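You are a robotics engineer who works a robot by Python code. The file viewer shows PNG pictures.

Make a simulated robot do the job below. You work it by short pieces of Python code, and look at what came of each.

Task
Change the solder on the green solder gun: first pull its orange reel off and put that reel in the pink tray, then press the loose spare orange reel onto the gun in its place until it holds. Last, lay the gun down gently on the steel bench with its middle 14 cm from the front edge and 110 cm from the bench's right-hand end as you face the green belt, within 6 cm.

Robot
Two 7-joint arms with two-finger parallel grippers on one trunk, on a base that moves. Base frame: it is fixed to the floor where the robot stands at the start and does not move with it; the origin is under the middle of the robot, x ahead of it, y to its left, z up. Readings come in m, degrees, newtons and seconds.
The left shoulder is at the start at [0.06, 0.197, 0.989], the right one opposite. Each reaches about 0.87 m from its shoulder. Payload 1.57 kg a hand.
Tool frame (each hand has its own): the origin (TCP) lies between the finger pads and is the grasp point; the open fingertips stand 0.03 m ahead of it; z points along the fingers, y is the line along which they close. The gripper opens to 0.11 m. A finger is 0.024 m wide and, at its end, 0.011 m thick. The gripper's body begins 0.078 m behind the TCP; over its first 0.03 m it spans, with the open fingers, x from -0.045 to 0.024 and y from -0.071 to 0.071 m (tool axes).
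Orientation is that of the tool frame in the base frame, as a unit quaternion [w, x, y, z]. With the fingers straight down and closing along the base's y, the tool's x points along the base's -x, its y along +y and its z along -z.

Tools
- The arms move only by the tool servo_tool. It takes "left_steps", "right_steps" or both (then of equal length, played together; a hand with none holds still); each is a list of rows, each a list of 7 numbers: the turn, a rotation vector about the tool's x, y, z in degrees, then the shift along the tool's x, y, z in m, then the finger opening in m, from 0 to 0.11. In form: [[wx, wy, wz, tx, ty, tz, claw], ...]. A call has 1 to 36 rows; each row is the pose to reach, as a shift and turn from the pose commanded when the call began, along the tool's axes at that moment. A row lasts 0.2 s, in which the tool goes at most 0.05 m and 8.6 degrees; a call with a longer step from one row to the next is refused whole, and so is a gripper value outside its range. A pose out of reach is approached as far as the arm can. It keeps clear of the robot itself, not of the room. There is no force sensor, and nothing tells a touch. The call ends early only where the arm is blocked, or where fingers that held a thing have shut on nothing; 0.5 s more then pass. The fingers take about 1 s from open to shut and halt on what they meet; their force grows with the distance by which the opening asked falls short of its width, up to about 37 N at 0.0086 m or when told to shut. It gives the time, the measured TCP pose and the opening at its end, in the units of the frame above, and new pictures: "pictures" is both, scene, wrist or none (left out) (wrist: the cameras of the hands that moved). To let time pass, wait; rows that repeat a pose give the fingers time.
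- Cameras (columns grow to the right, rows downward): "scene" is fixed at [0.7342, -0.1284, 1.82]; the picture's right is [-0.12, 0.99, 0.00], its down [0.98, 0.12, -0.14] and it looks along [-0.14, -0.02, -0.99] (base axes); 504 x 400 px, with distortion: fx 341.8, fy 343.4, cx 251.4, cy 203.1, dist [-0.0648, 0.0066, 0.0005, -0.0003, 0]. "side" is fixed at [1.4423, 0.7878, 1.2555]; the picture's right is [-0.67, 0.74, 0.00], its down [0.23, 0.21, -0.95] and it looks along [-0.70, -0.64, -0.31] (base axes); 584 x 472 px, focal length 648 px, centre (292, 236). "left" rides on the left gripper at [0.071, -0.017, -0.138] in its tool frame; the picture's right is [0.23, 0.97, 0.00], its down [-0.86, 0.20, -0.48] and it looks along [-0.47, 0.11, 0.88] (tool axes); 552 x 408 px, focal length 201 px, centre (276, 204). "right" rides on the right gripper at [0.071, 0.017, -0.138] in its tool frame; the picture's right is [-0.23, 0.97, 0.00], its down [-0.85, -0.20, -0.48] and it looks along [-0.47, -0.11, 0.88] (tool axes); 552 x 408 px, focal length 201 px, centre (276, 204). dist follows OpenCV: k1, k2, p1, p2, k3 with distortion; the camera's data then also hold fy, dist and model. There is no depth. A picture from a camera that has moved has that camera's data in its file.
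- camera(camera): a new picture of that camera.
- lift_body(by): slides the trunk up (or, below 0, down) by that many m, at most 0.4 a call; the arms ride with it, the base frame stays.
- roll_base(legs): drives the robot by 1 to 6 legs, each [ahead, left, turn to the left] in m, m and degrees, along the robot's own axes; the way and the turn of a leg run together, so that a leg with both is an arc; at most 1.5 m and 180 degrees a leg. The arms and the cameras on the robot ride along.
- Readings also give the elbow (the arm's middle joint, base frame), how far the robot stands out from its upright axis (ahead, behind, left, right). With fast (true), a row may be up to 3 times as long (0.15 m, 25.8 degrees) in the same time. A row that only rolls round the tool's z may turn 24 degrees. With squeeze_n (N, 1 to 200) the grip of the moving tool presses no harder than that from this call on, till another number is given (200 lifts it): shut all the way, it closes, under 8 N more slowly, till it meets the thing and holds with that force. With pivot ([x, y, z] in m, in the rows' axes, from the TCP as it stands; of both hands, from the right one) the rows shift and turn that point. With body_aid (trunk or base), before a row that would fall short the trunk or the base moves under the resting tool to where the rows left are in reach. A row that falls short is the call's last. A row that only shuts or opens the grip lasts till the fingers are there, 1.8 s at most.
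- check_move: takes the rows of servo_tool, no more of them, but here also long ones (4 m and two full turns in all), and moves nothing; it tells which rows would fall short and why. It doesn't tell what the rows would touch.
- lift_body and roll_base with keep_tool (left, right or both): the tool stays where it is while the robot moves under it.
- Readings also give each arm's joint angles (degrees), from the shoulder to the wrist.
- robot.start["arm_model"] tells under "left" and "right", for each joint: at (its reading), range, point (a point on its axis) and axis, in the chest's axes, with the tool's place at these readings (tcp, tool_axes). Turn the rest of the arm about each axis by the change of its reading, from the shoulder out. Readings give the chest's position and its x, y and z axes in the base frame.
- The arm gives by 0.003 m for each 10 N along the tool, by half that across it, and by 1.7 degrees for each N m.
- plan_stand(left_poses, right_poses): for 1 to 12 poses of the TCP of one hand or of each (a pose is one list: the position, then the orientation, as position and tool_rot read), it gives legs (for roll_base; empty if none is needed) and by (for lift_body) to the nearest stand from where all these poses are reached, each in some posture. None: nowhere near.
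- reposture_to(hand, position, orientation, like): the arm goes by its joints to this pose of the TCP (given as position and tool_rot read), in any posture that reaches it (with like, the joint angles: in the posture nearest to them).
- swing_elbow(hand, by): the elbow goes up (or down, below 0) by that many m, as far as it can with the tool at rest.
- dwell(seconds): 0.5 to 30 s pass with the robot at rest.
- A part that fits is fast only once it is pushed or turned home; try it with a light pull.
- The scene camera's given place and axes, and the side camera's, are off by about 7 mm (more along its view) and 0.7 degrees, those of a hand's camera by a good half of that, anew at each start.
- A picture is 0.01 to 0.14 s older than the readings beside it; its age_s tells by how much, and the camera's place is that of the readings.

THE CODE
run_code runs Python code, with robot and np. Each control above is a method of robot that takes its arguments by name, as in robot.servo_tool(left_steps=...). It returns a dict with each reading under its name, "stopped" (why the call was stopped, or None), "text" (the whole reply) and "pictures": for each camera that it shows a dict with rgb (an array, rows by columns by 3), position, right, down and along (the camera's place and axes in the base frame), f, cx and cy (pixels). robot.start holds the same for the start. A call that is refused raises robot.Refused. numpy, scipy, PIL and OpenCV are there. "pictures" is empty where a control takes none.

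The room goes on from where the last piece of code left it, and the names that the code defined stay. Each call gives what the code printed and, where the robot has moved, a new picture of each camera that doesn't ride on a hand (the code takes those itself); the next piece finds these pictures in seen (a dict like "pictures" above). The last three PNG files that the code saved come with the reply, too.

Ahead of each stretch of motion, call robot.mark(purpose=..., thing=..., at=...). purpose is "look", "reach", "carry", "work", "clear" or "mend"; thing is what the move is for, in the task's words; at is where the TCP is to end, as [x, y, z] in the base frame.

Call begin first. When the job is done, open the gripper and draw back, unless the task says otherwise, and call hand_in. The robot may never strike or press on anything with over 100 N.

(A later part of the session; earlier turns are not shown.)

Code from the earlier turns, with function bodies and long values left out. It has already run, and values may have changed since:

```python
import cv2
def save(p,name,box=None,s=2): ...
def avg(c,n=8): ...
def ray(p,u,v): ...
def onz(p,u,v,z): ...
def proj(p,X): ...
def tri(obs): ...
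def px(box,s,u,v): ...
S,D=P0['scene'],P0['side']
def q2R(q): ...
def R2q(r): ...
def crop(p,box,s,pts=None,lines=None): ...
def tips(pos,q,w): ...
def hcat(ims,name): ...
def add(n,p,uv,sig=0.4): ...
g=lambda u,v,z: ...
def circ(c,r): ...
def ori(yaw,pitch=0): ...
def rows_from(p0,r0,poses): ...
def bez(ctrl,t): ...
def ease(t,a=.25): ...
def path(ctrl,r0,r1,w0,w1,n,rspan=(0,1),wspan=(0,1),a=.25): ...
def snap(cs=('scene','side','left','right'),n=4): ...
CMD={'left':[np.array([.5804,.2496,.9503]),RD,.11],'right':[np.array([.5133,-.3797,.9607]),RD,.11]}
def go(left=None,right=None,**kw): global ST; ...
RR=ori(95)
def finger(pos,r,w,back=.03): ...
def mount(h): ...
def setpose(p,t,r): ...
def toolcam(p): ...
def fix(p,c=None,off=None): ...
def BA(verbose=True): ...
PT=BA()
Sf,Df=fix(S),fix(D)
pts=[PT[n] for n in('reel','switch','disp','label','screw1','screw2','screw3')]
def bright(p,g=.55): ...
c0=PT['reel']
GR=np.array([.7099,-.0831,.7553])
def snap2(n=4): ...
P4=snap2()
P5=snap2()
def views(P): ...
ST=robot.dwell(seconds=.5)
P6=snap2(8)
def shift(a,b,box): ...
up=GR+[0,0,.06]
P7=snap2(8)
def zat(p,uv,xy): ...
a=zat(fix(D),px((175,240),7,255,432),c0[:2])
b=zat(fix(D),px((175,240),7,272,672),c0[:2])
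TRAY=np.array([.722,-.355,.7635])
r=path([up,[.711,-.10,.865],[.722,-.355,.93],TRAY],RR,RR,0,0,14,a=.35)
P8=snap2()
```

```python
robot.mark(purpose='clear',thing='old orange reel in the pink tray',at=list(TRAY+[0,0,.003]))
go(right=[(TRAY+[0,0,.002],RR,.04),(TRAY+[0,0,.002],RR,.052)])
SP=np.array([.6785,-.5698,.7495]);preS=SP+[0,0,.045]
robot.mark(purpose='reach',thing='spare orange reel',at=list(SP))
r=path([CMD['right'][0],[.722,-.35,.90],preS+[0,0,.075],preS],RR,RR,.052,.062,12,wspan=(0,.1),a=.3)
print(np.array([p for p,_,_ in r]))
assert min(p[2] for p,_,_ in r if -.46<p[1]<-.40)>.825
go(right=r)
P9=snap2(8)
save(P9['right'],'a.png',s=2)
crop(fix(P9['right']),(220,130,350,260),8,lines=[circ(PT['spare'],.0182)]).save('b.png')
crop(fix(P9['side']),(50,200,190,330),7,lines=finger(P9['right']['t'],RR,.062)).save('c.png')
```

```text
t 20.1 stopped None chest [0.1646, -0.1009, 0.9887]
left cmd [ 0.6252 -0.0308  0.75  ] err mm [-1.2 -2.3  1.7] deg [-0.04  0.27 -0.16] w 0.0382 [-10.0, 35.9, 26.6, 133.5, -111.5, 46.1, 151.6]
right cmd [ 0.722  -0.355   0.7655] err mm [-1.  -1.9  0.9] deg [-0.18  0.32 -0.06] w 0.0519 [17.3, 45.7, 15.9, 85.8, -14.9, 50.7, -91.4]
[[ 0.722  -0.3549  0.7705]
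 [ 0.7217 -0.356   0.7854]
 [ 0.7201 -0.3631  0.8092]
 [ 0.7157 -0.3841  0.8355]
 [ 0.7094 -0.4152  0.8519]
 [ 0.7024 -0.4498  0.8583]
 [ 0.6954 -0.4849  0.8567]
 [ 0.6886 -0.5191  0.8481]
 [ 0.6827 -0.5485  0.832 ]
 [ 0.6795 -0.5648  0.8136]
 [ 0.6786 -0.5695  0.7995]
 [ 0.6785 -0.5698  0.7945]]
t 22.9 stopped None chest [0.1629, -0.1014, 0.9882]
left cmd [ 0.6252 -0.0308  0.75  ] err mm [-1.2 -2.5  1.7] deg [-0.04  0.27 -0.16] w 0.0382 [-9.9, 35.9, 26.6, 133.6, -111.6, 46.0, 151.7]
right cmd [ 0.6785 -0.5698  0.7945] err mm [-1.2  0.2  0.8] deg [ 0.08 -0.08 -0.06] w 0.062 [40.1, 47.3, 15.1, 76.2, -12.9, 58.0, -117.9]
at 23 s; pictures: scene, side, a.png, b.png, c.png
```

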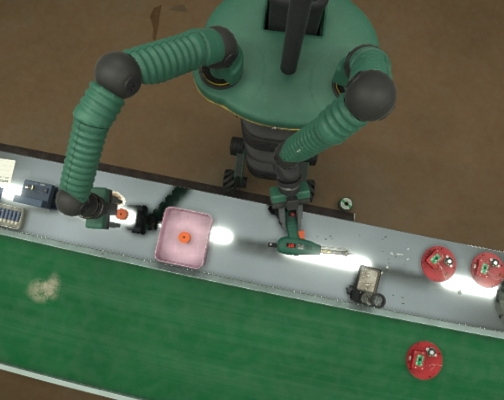

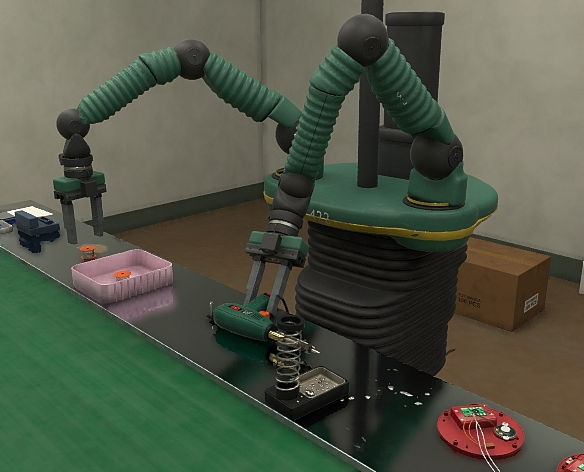

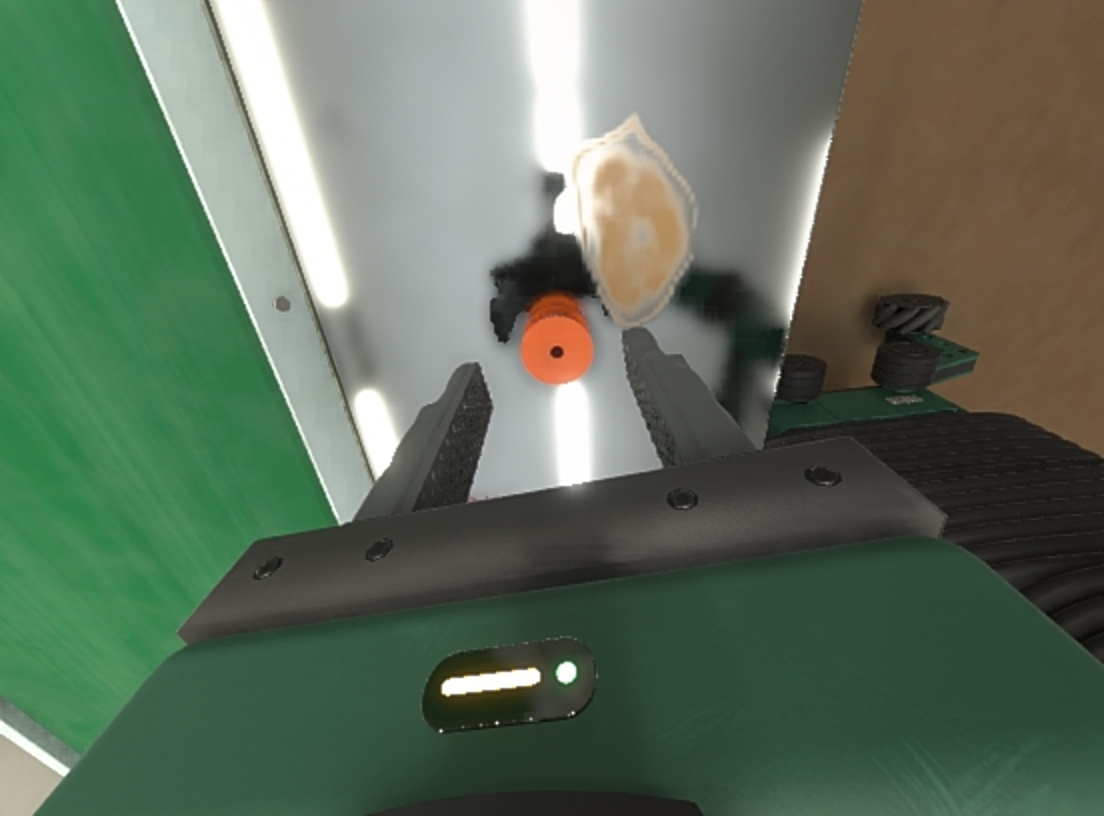

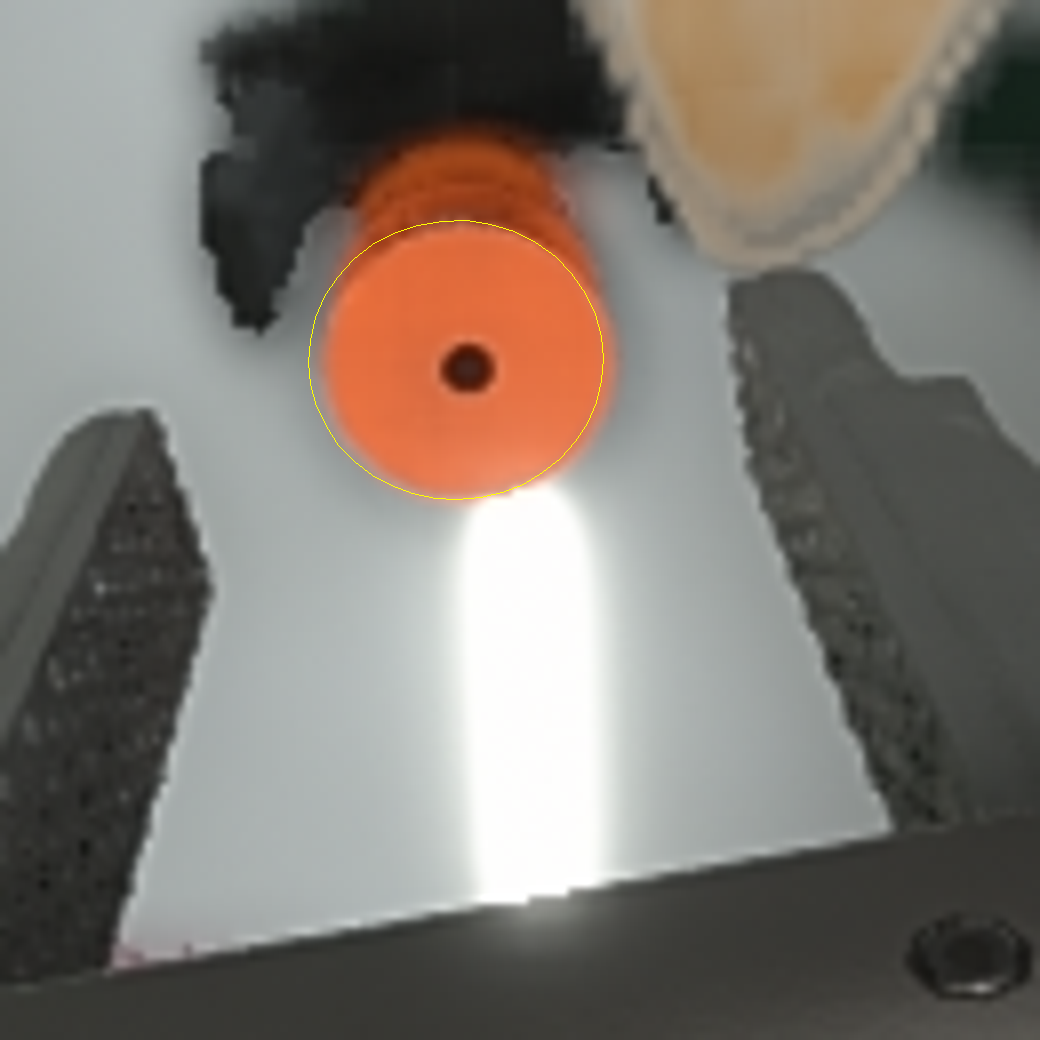

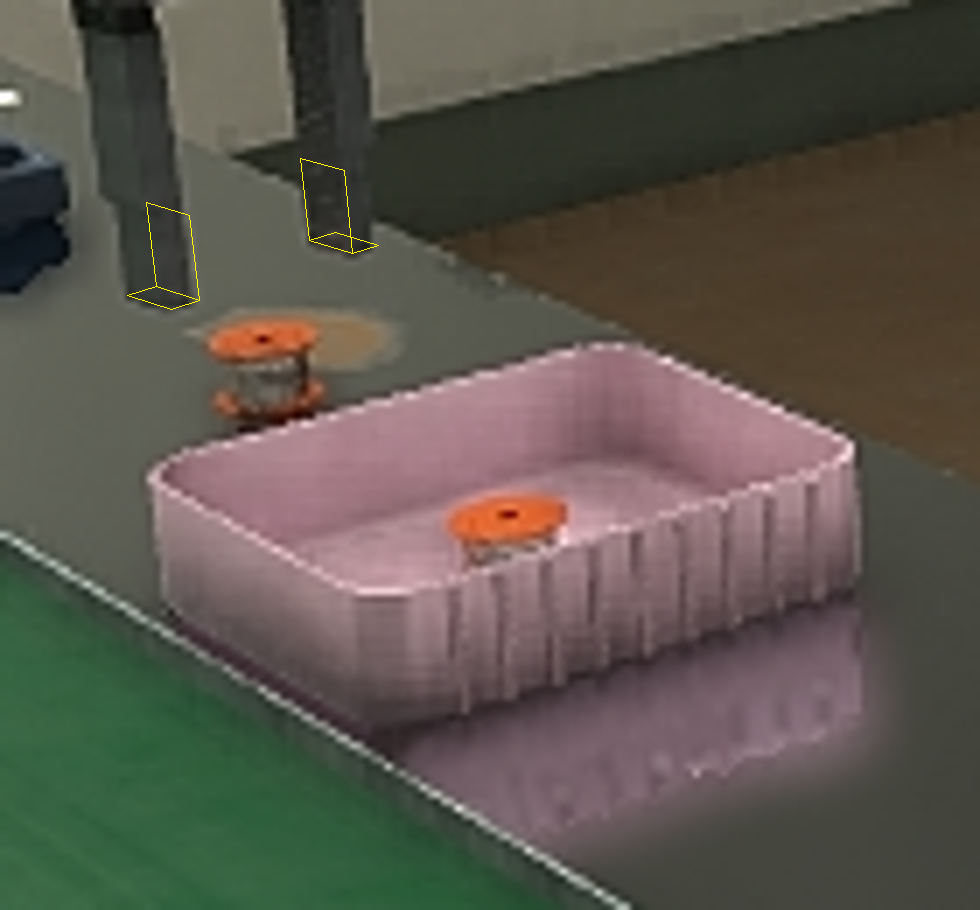

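```python
def hole(p,uv,rad=6):
    im=p['rgb'][:,:,0].astype(float);u,v=uv
    for i in range(3):
        yy,xx=np.mgrid[:im.shape[0],:im.shape[1]];d=np.hypot(xx-u,yy-v);bg=np.median(im[(d>rad)&(d<rad+3)])
        w=np.clip(bg*.9-im,0,bg*.45)*(d<rad);u,v=(w*xx).sum()/w.sum(),(w*yy).sum()/w.sum()
    return np.array([u,v])
h9=hole(P9['right'],px((220,130),8,468,368));sp=onz(fix(P9['right']),*h9,.740);print(h9,sp)
h7=hole(P7['right'],px((220,130),8,457,468));o7=onz(fix(P7['right']),*h7,.7507+.042);ref=o7-up;print(h7,o7,ref)
SP=np.r_[sp[:2]-ref[:2],.7482];print(SP)
robot.mark(purpose='reach',thing='spare orange reel',at=list(SP))
go(right=path([CMD['right'][0],SP+[0,0,.025],SP],RR,RR,.062,.05,5)+[(SP,RR,.04),(SP,RR,0)])
P10=snap2(8)
crop(fix(P10['right']),(220,150,350,260),9,lines=[circ(sp,.0182),circ(sp-[0,0,.021],.0182)]).save('b.png')
crop(fix(P10['side']),(50,220,120,290),14,lines=finger(P10['right']['t'],RR,.0355)).save('c.png')
```

```text
[277.9865 175.5961] [ 0.6768 -0.5693  0.74  ]
[276.7225 188.1406] [ 0.7094 -0.0834  0.7927] [-0.0005 -0.0003 -0.0226]
[ 0.6773 -0.569   0.7482]
t 25.2 stopped None chest [0.1643, -0.101, 0.9888]
left cmd [ 0.6252 -0.0308  0.75  ] err mm [-1.4 -2.   1.8] deg [-0.14  0.25 -0.2 ] w 0.0382 [-10.0, 35.9, 26.6, 133.5, -111.6, 46.0, 151.6]
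right cmd [ 0.6773 -0.569   0.7482] err mm [-2.4 -0.5  2. ] deg [ 0.08 -0.08 -0.06] w 0.0341 [39.7, 51.5, 14.2, 77.6, -13.9, 52.5, -117.2]
at 25 s; pictures: scene, side, b.png, c.png
```

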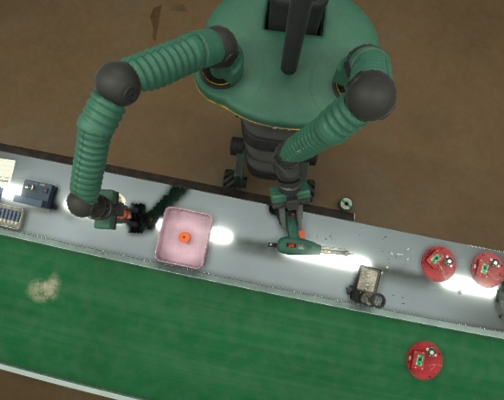

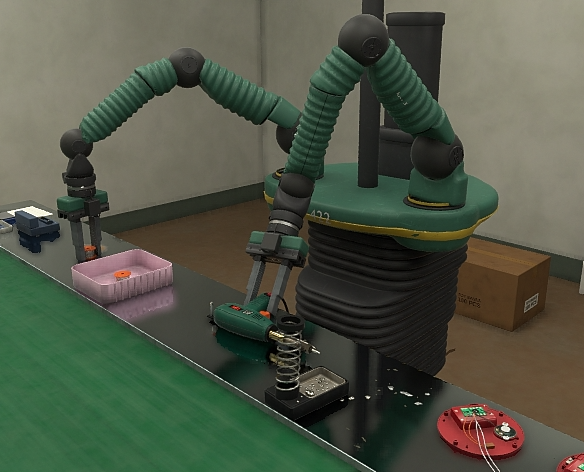

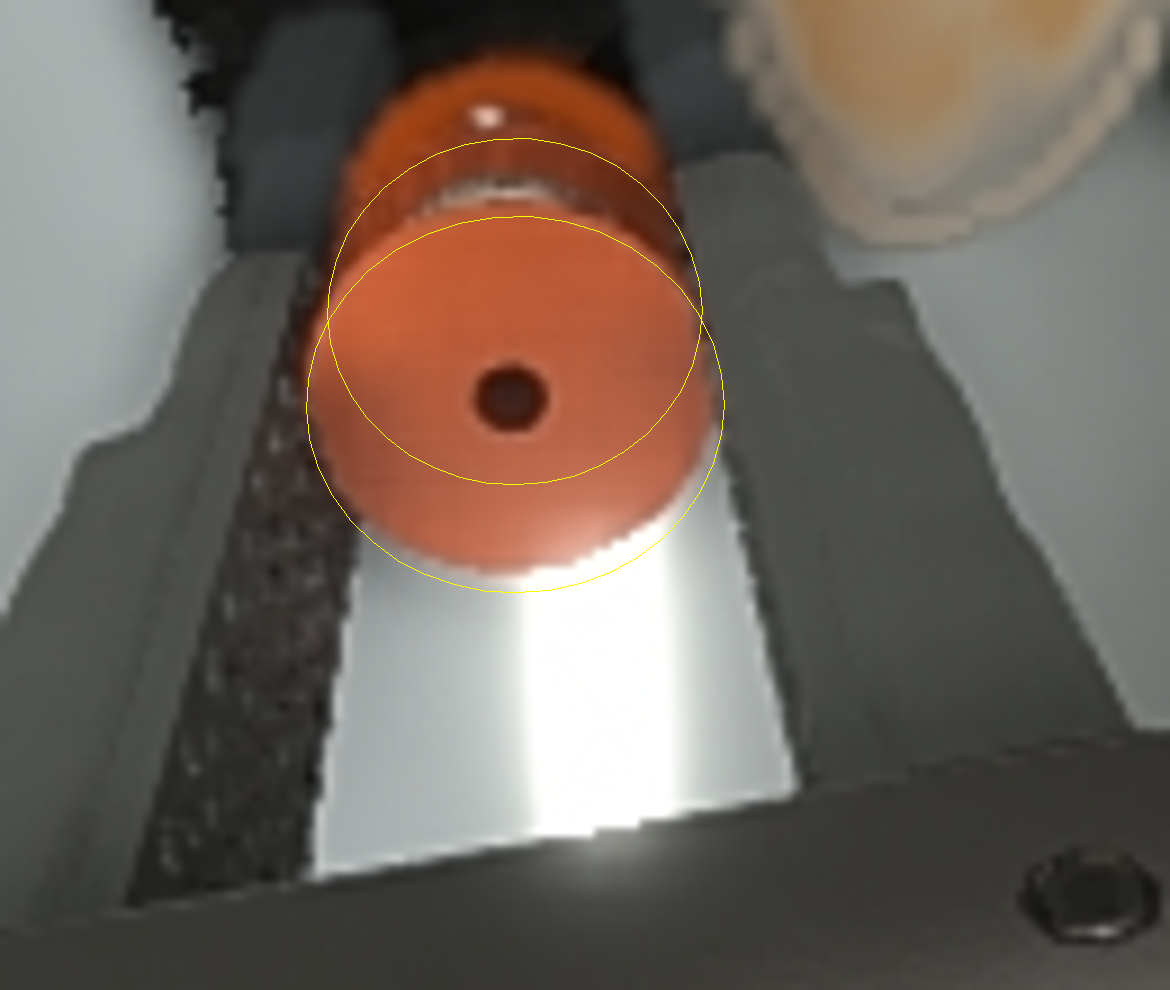

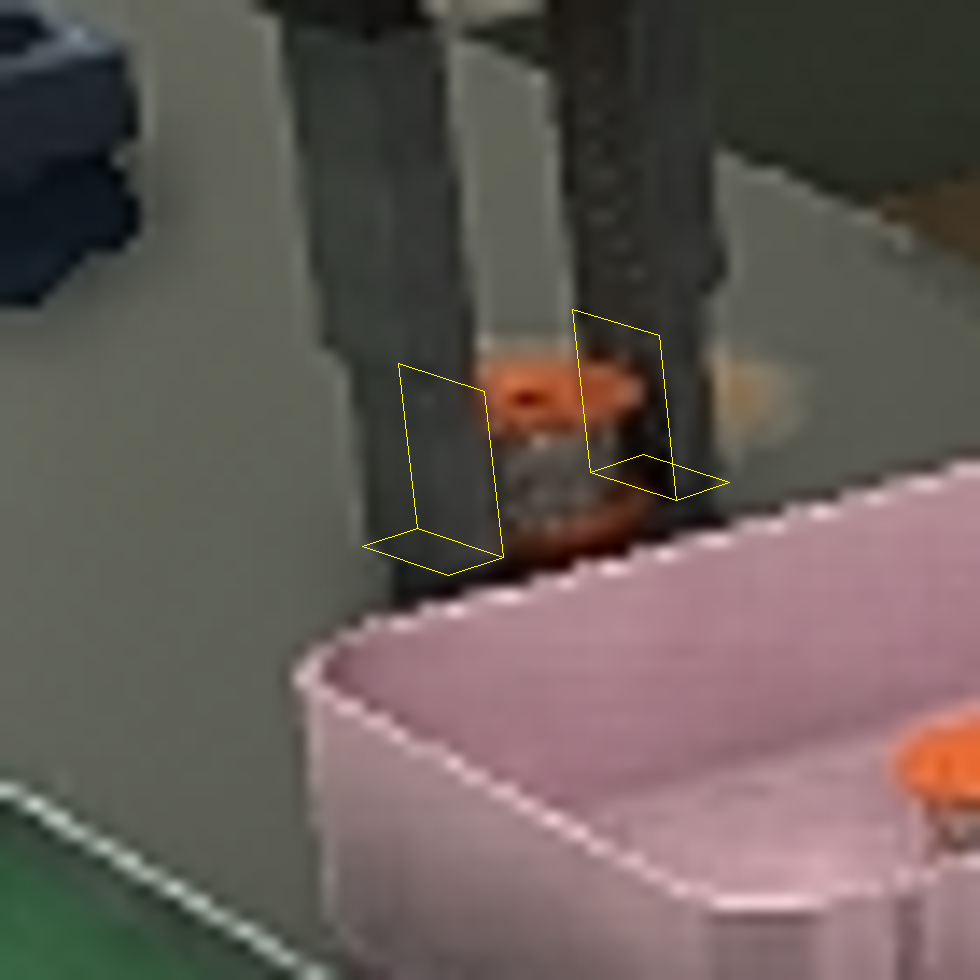

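```python
HOV=np.r_[GR[:2],.793]
r=path([SP,SP+[0,0,.135],HOV+[0,0,.085],HOV],RR,RR,0,0,18,a=.33)
print(np.array([p for p,_,_ in r]))
assert min(p[2] for p,_,_ in r if -.47<p[1]<-.24)>.82
robot.mark(purpose='carry',thing='spare orange reel to the gun',at=list(HOV))
go(right=r)
P11=snap2(8)
h11=hole(P11['right'],px((220,150),9,511,398));print(h11,hole(P10['right'],h11))
crop(bright(fix(P11['left'])),(160,175,240,250),14,lines=[circ(np.r_[c0[:2],z],.0182) for z in(.763,)]+[[np.r_[c0[:2],.727],np.r_[c0[:2],.77]]]).save('a.png')
crop(fix(P11['right']),(220,140,350,250),9,pts=pts,lines=[circ(np.r_[c0[:2],z],.0182) for z in(.763,.784)]).save('b.png')
crop(fix(P11['side']),(180,265,250,335),14,lines=[circ(np.r_[c0[:2],z],.0182) for z in(.763,.784)]).save('c.png')
```

```text
[[ 0.6773 -0.5689  0.752 ]
 [ 0.6774 -0.5669  0.7633]
 [ 0.678  -0.5585  0.7804]
 [ 0.6793 -0.5398  0.7995]
 [ 0.6812 -0.5102  0.8169]
 [ 0.6839 -0.4709  0.8315]
 [ 0.6868 -0.4267  0.8421]
 [ 0.6899 -0.3819  0.8488]
 [ 0.6929 -0.3366  0.8526]
 [ 0.6959 -0.2913  0.8538]
 [ 0.699  -0.2459  0.8524]
 [ 0.702  -0.2007  0.8481]
 [ 0.7048 -0.1593  0.8409]
 [ 0.707  -0.1263  0.8314]
 [ 0.7086 -0.1022  0.8199]
 [ 0.7096 -0.088   0.8072]
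 [ 0.7099 -0.0834  0.7968]
 [ 0.7099 -0.0831  0.793 ]]
t 29.8 stopped None chest [0.1634, -0.0998, 0.988]
left cmd [ 0.6252 -0.0308  0.75  ] err mm [0.  0.5 2.9] deg [-0.14 -0.01 -0.09] w 0.0382 [-10.1, 35.9, 26.6, 133.5, -111.5, 46.2, 151.7]
right cmd [ 0.7099 -0.0831  0.793 ] err mm [-1.2  0.   0.3] deg [ 0.08  0.08 -0.06] w 0.0341 [-11.9, 48.3, 19.4, 75.8, -16.8, 58.5, -61.0]
[276.2218 193.7973] [276.2339 193.7841]
at 30 s; pictures: scene, side, a.png, b.png, c.png
```

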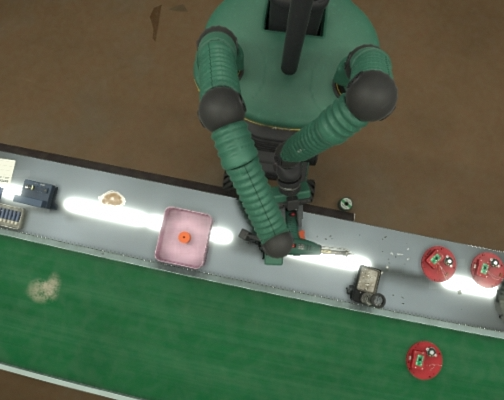

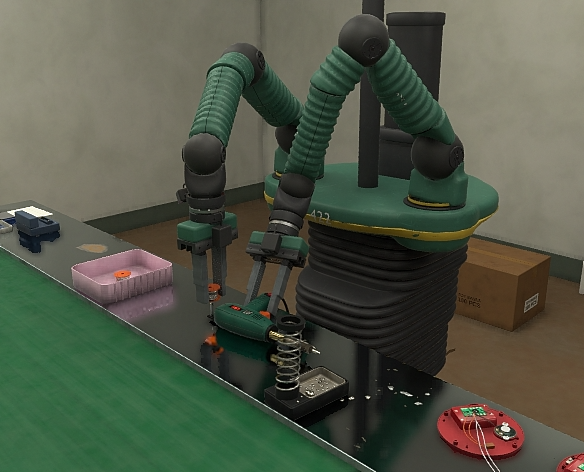

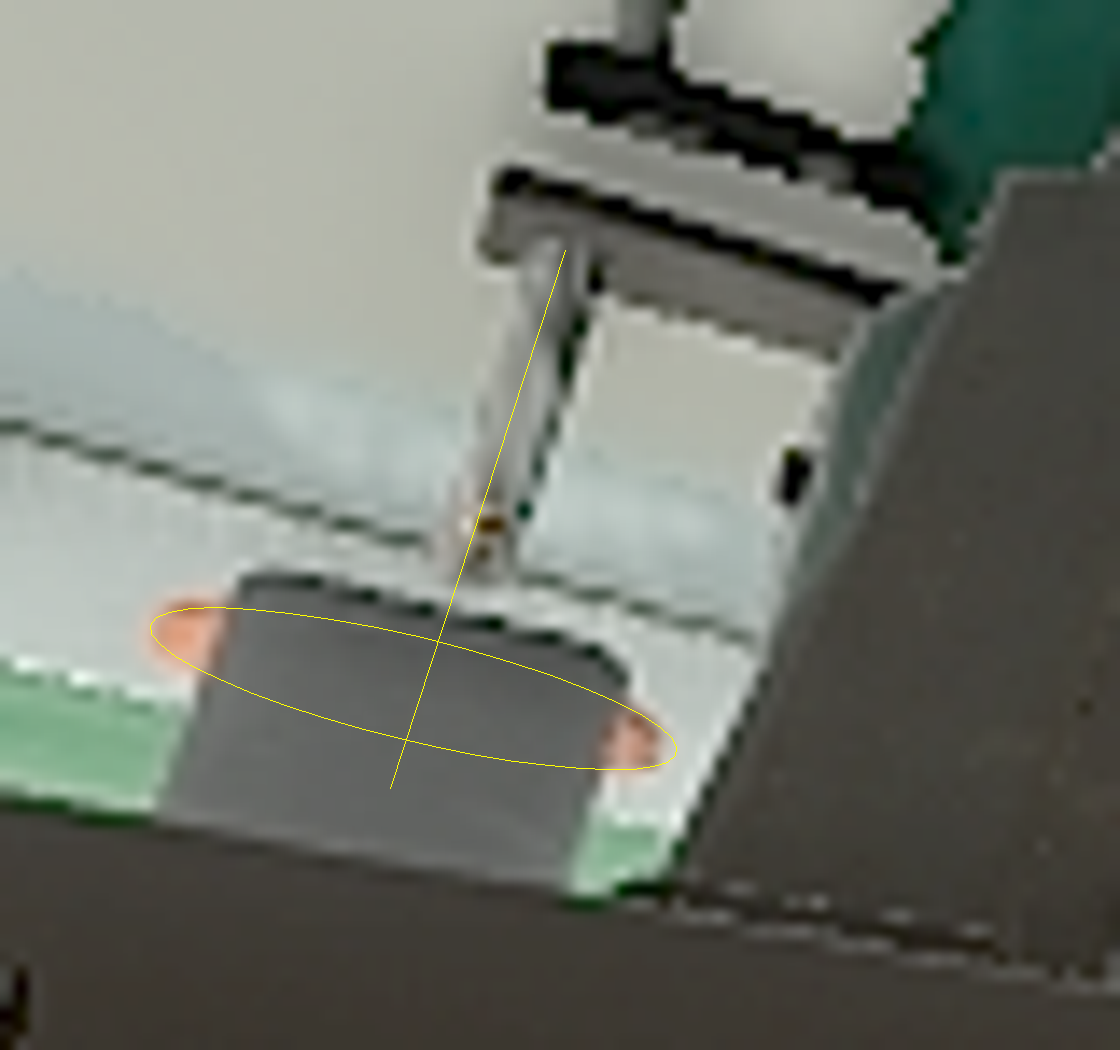

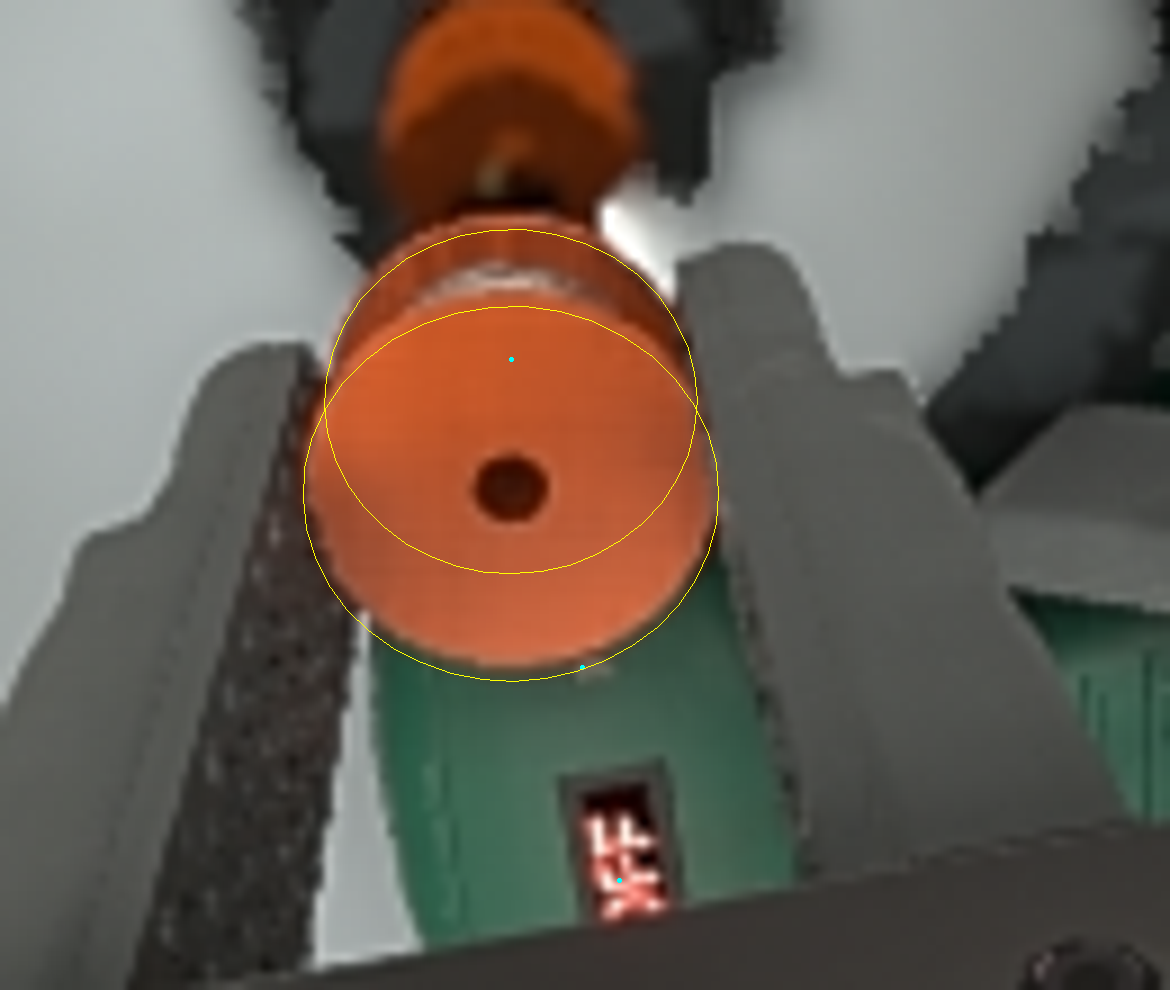

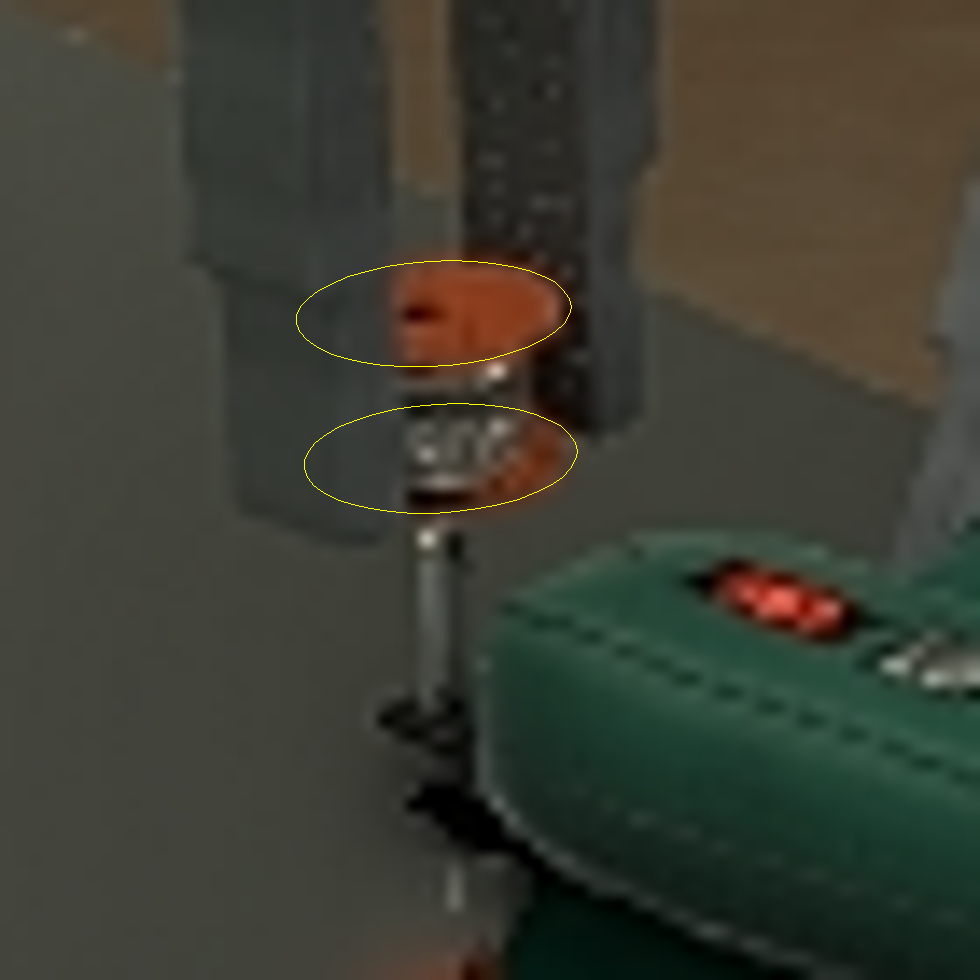

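```python
XY=GR[:2]+[-.0005,.0011]
robot.mark(purpose='work',thing='spare orange reel (press onto the gun)',at=list(np.r_[XY,.754]))
go(right=path([HOV,np.r_[XY,.792],np.r_[XY,.79],np.r_[XY,.777]],RR,RR,0,0,5))
P12=snap2(6)
h12=hole(P12['right'],h11);print(h12-h11,shift(P11['left'],P12['left'],(245,225,300,250)),shift(P11['side'],P12['side'],(178,222,232,250)))
print(proj(Df,np.r_[XY,.777+.09])-proj(Df,HOV+[0,0,.09]))
def v2(P):
    z=CMD['right'][0][2]-.03
    crop(bright(fix(P['left'])),(160,175,240,250),14,lines=[circ(np.r_[c0[:2],z],.0182) for z in(.7275,.7495)]).save('a.png')
    crop(fix(P['right']),(220,140,350,250),9,pts=pts).save('b.png')
    crop(fix(P['side']),(180,265,330,365),8,pts=pts+[PT['tip']]).save('c.png')
v2(P12)
```

```text
t 31.1 stopped None chest [0.1634, -0.0998, 0.988]
left cmd [ 0.6252 -0.0308  0.75  ] err mm [0.  0.5 2.9] deg [-0.14 -0.01 -0.09] w 0.0382 [-10.1, 35.9, 26.6, 133.5, -111.5, 46.2, 151.7]
right cmd [ 0.7094 -0.082   0.777 ] err mm [-0.1  0.4  1. ] deg [ 0.08  0.08 -0.06] w 0.0341 [-12.3, 49.8, 19.0, 76.3, -17.2, 56.7, -60.5]
[0.0227 0.0025] (1.0, array([ 0.01, -0.  ])) (0.957, array([0.92, 8.54]))
[1.0034 8.3795]
at 31 s; pictures: scene, side, a.png, b.png, c.png
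```

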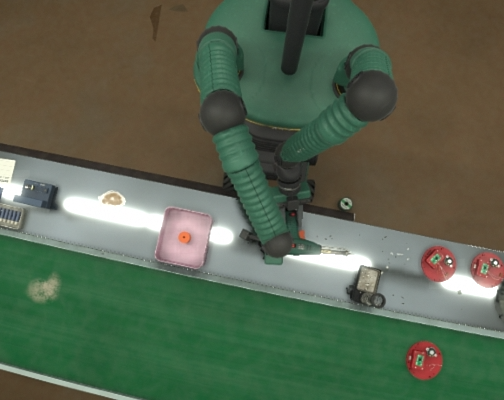

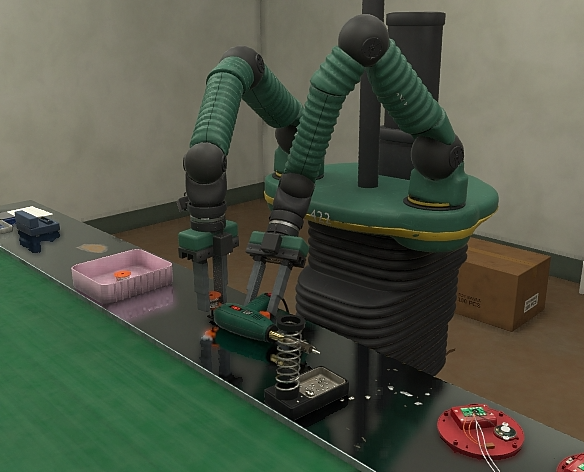

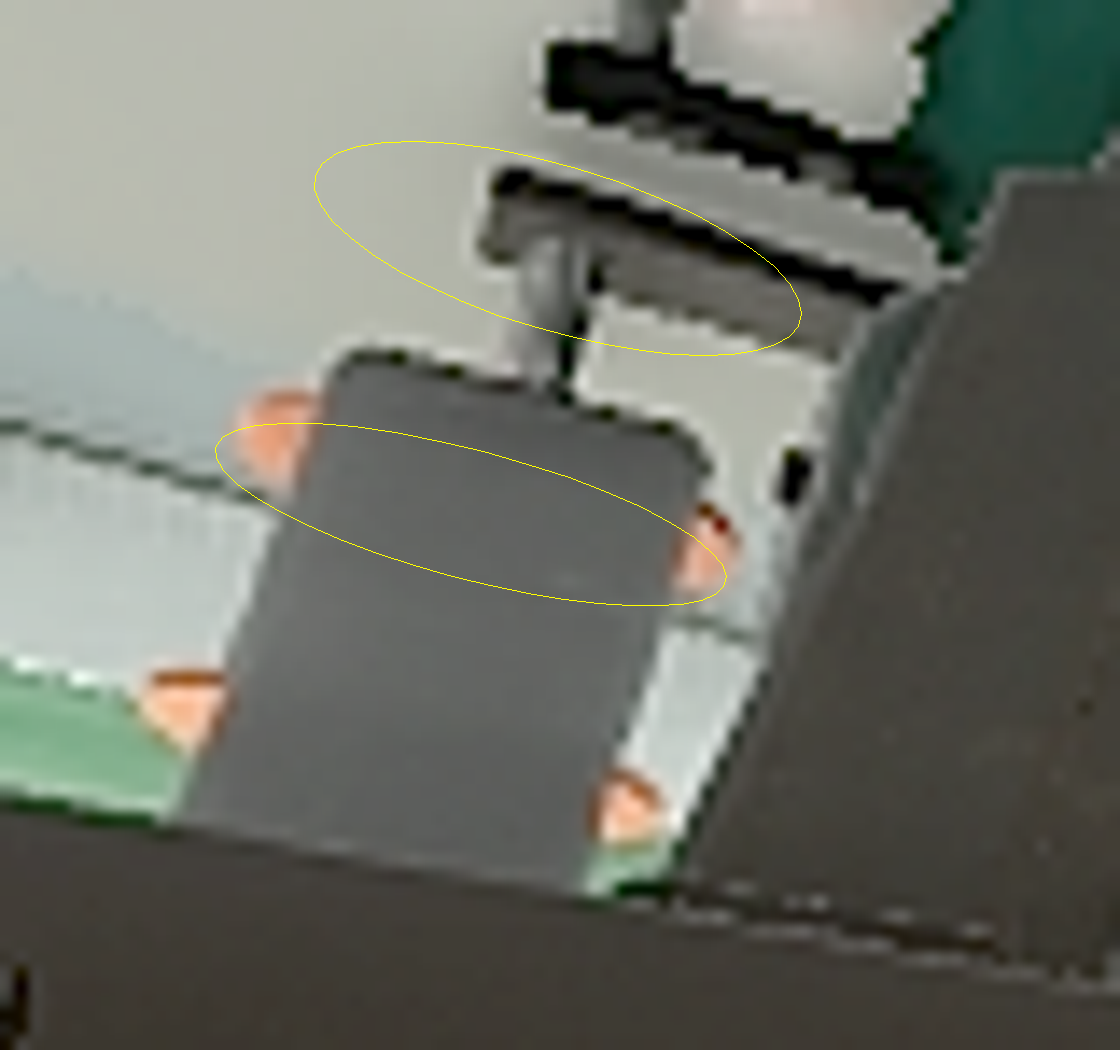

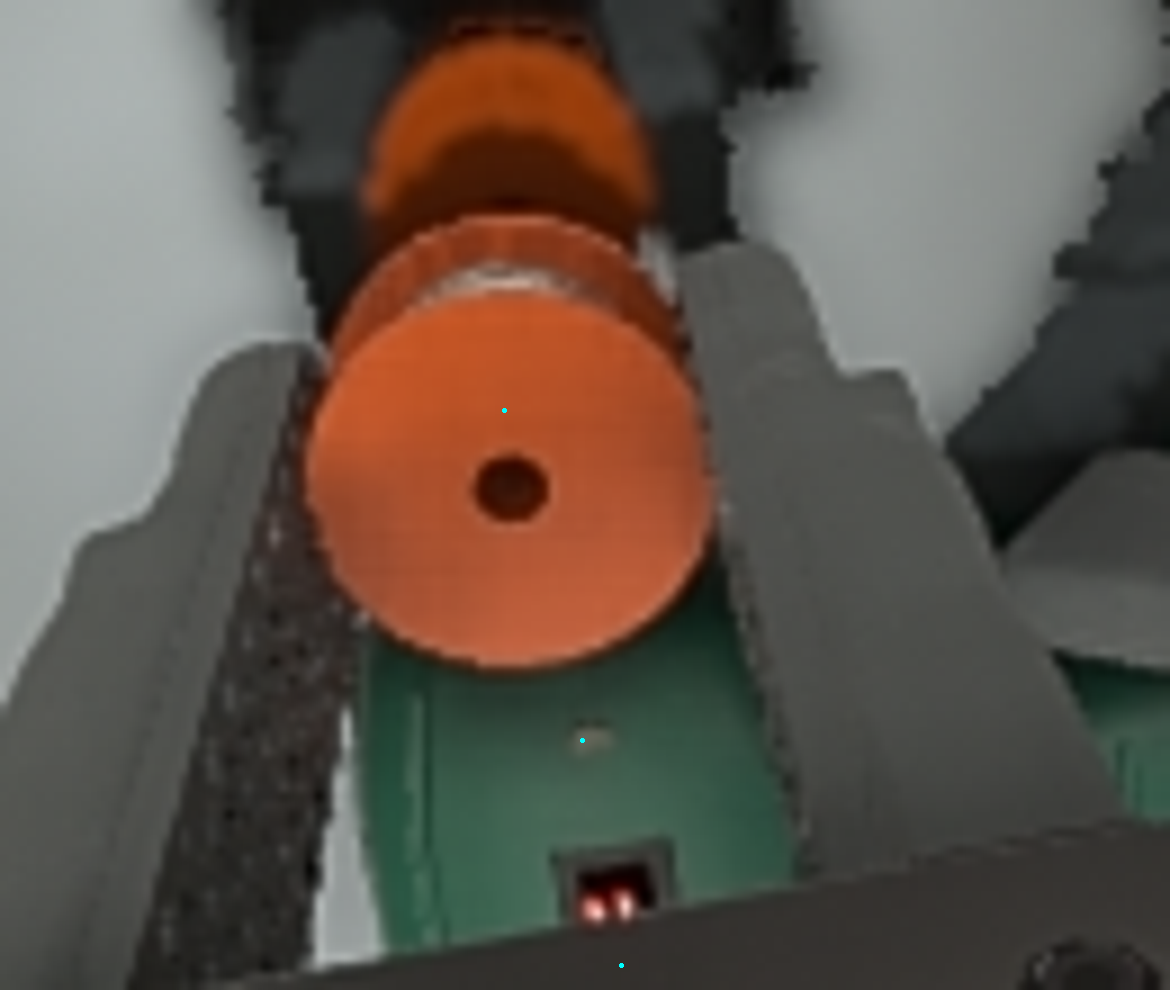

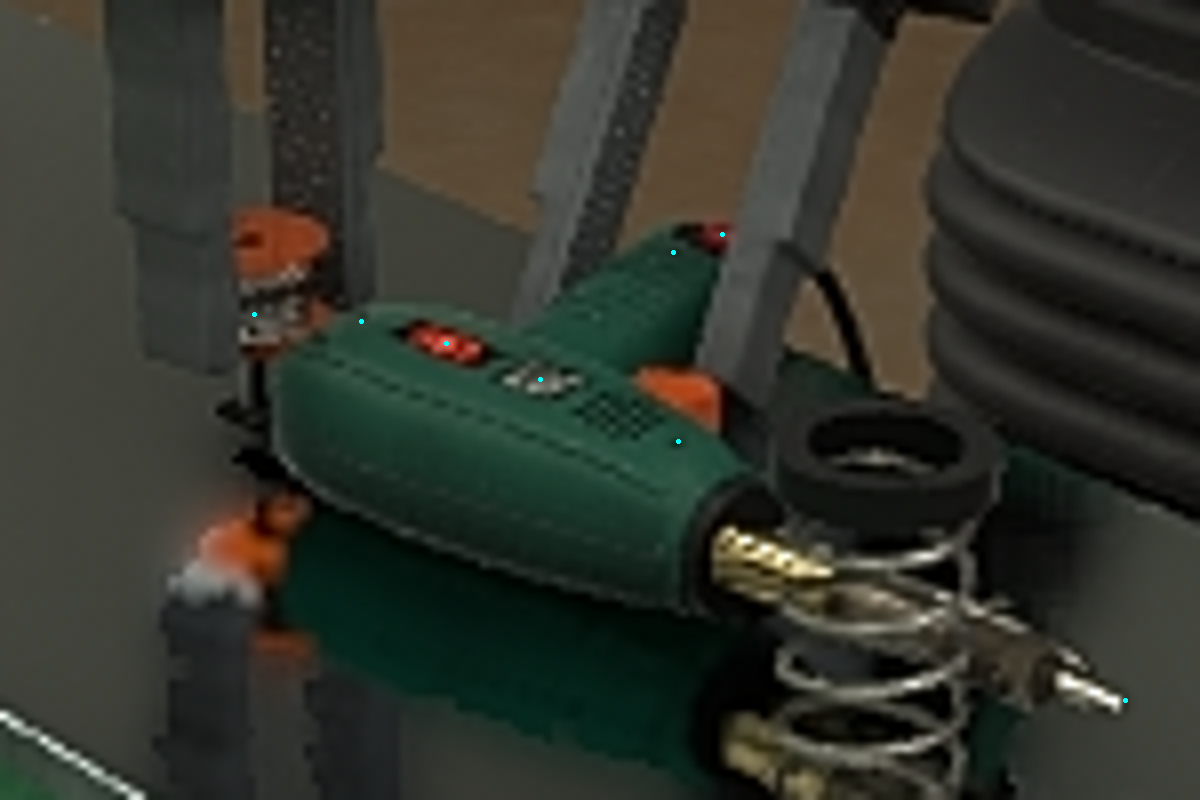

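```python
robot.mark(purpose='work',thing='spare orange reel (press home)',at=list(np.r_[XY,.7525]))
go(right=[(np.r_[XY,z],RR,0) for z in(.774,.768,.763,.759,.756,.754,.7525,.7525)])
P13=snap2(6);v2(P13)
print(shift(P11['left'],P13['left'],(245,225,300,250)),shift(P4['side'],P13['side'],(178,242,232,270)))
```

```text
t 32.8 stopped None chest [0.1618, -0.0988, 0.9883]
left cmd [ 0.6252 -0.0308  0.75  ] err mm [0.1 0.4 3.4] deg [0.36 0.54 0.  ] w 0.0382 [-10.3, 36.0, 26.5, 133.0, -110.4, 46.1, 150.4]
right cmd [ 0.7094 -0.082   0.7525] err mm [-0.9 -0.3  5.5] deg [ 0.19 -0.64 -0.06] w 0.0341 [-12.5, 51.5, 18.4, 77.1, -17.9, 53.5, -60.1]
(0.951, array([-0.15, -0.31])) (0.971, array([ 0.38, -1.62]))
at 33 s; pictures: scene, side, a.png, b.png, c.png
```

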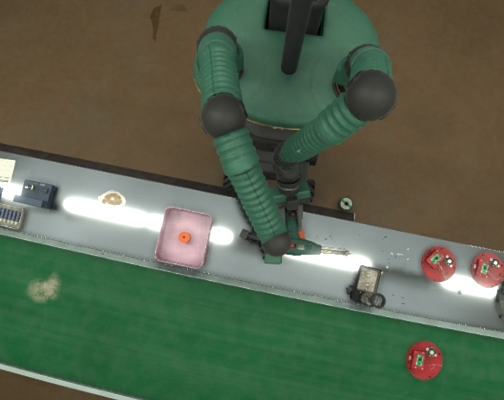

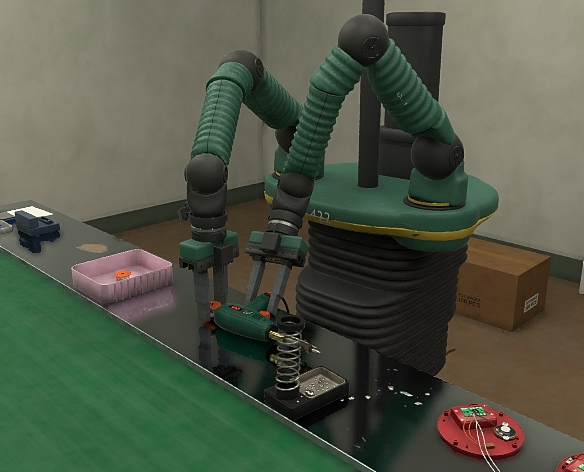

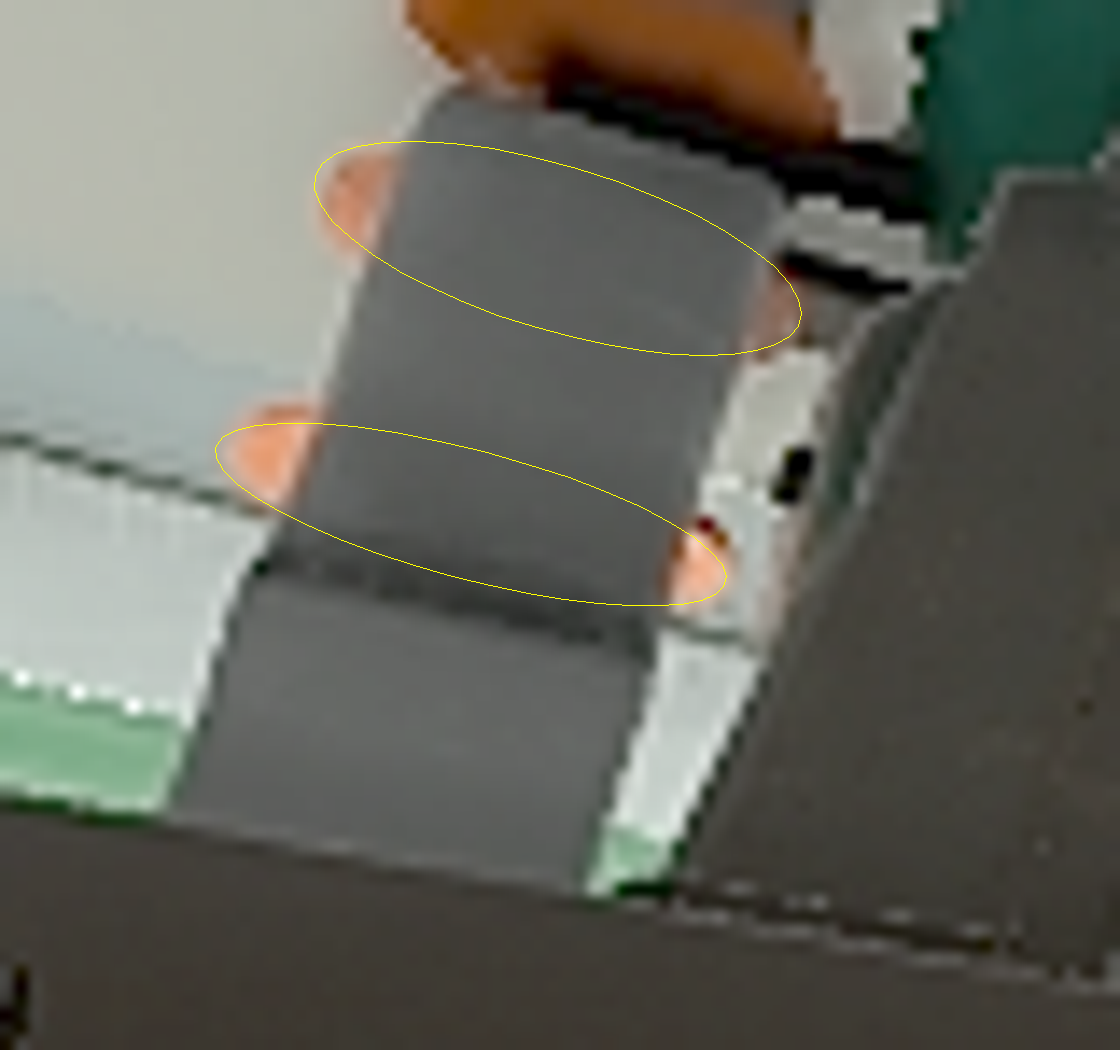

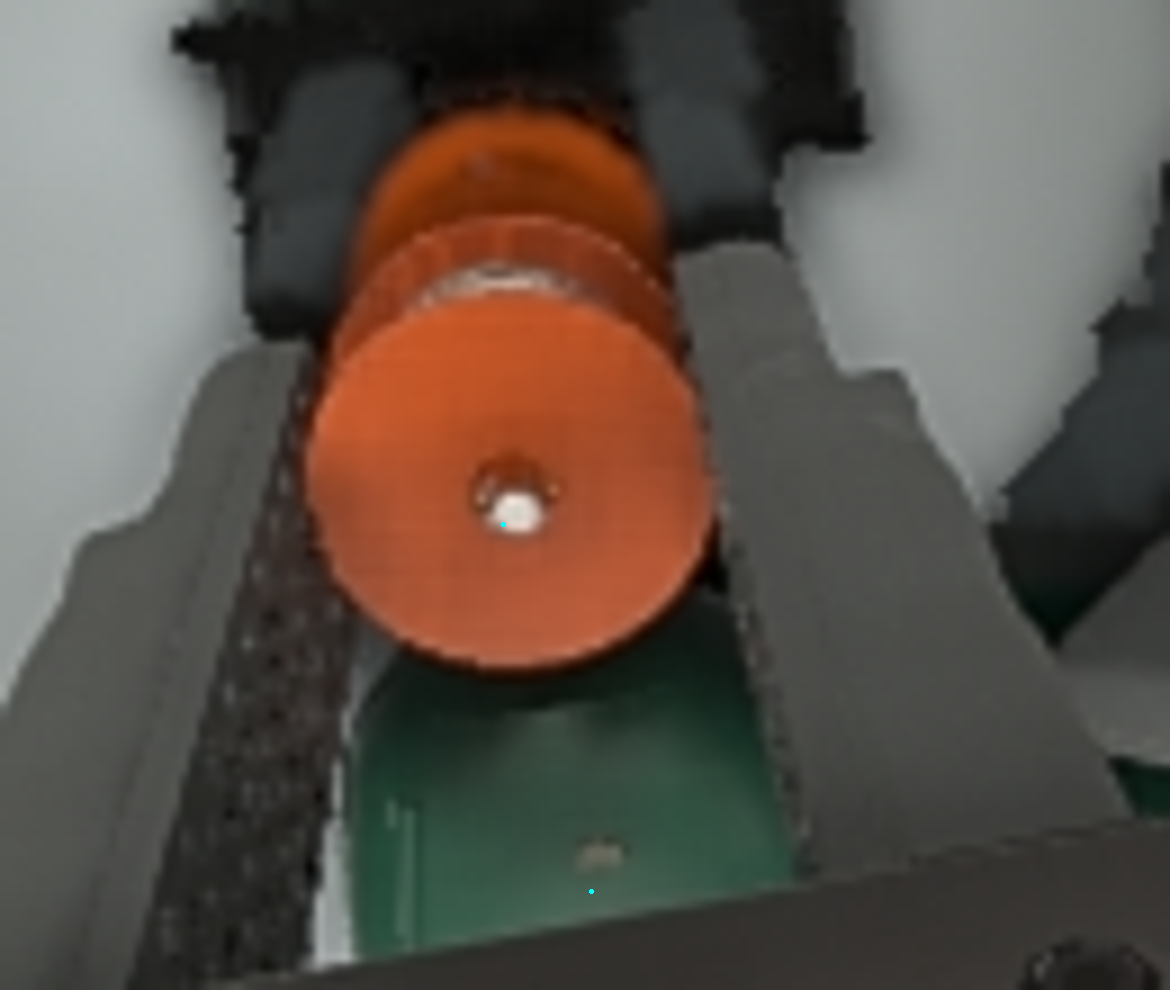

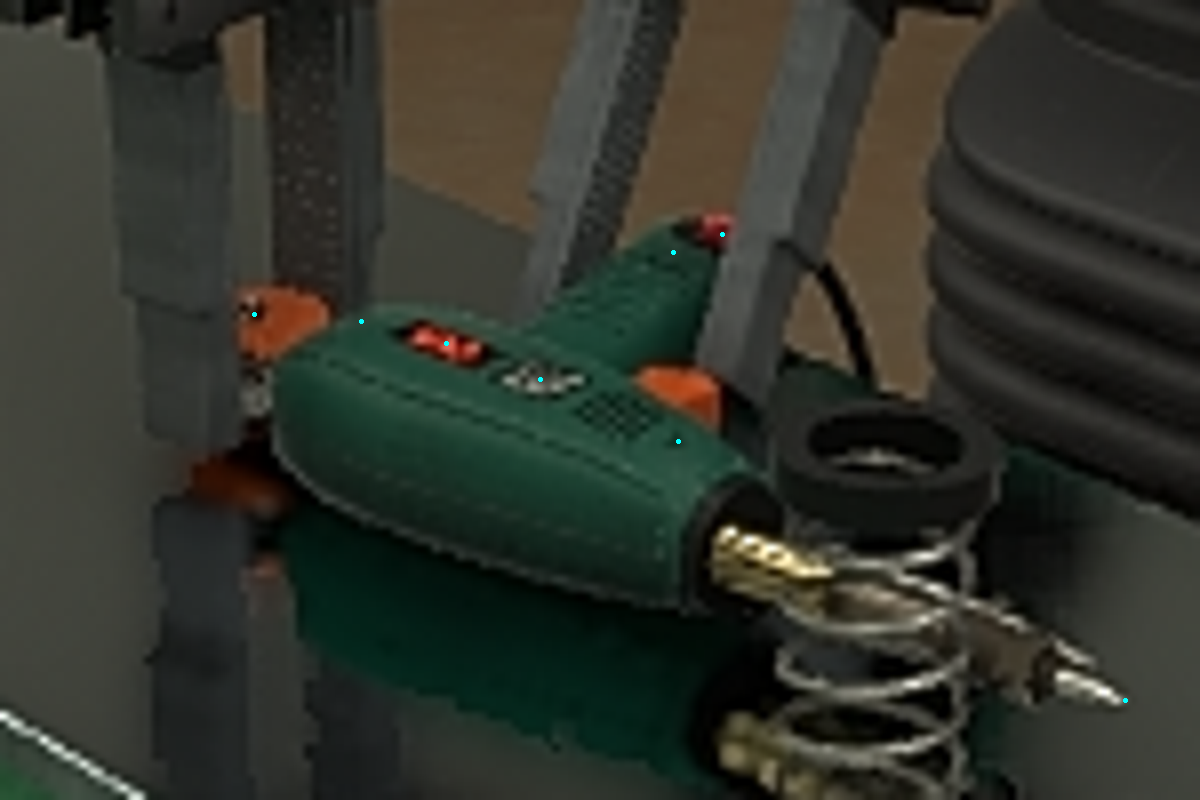

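```python
P13=snap2(12)
hcat([crop(bright(fix(P['left'])),(172,180,232,230),9) for P in(P4,P13,P6)],'a.png')
hcat([crop(bright(fix(P['left'])),(203,188,230,224),20) for P in(P4,P13,P6)],'b.png')
def oc(p,box):
    x0,y0,x1,y1=box;im=p['rgb'][y0:y1,x0:x1].astype(float);w=np.clip((im[...,0]-im[...,2])/(im.sum(2)+30)-.08,0,.25);yy,xx=np.mgrid[y0:y1,x0:x1]
    return np.array([(w*xx).sum(),(w*yy).sum()])/w.sum()
for nm,P in(('seated',P4),('now',P13),('loose',P6)):
    print(nm,[oc(P['left'],b).round(2) for b in[(179,184,192,196),(172,201,186,214),(210,191,220,203),(205,209,214,221)]],shift(P4['left'],P['left'],(214,204,224,216)),shift(P4['left'],P['left'],(218,191,226,201)))
hcat([crop(fix(P['right']),(262,178,292,208),16) for P in(P4,P13,P6)],'c.png')
```

```text
seated [array([184.32, 188.8 ]), array([178.41, 206.6 ]), array([214.76, 197.05]), array([208.72, 214.5 ])] (1.0, array([0., 0.])) (1.0, array([0., 0.]))
now [array([185.02, 188.68]), array([179.26, 206.62]), array([215.57, 196.66]), array([209.23, 214.48])] (0.984, array([ 0.12, -0.13])) (0.919, array([ 0.2 , -0.29]))
loose [array([186.96, 189.45]), array([177.69, 207.67]), array([212.8 , 195.73]), array([208.77, 215.66])] (0.969, array([0.13, 0.1 ])) (0.996, array([0.02, 0.01]))
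at 33 s; pictures: a.png, b.png, c.png
```

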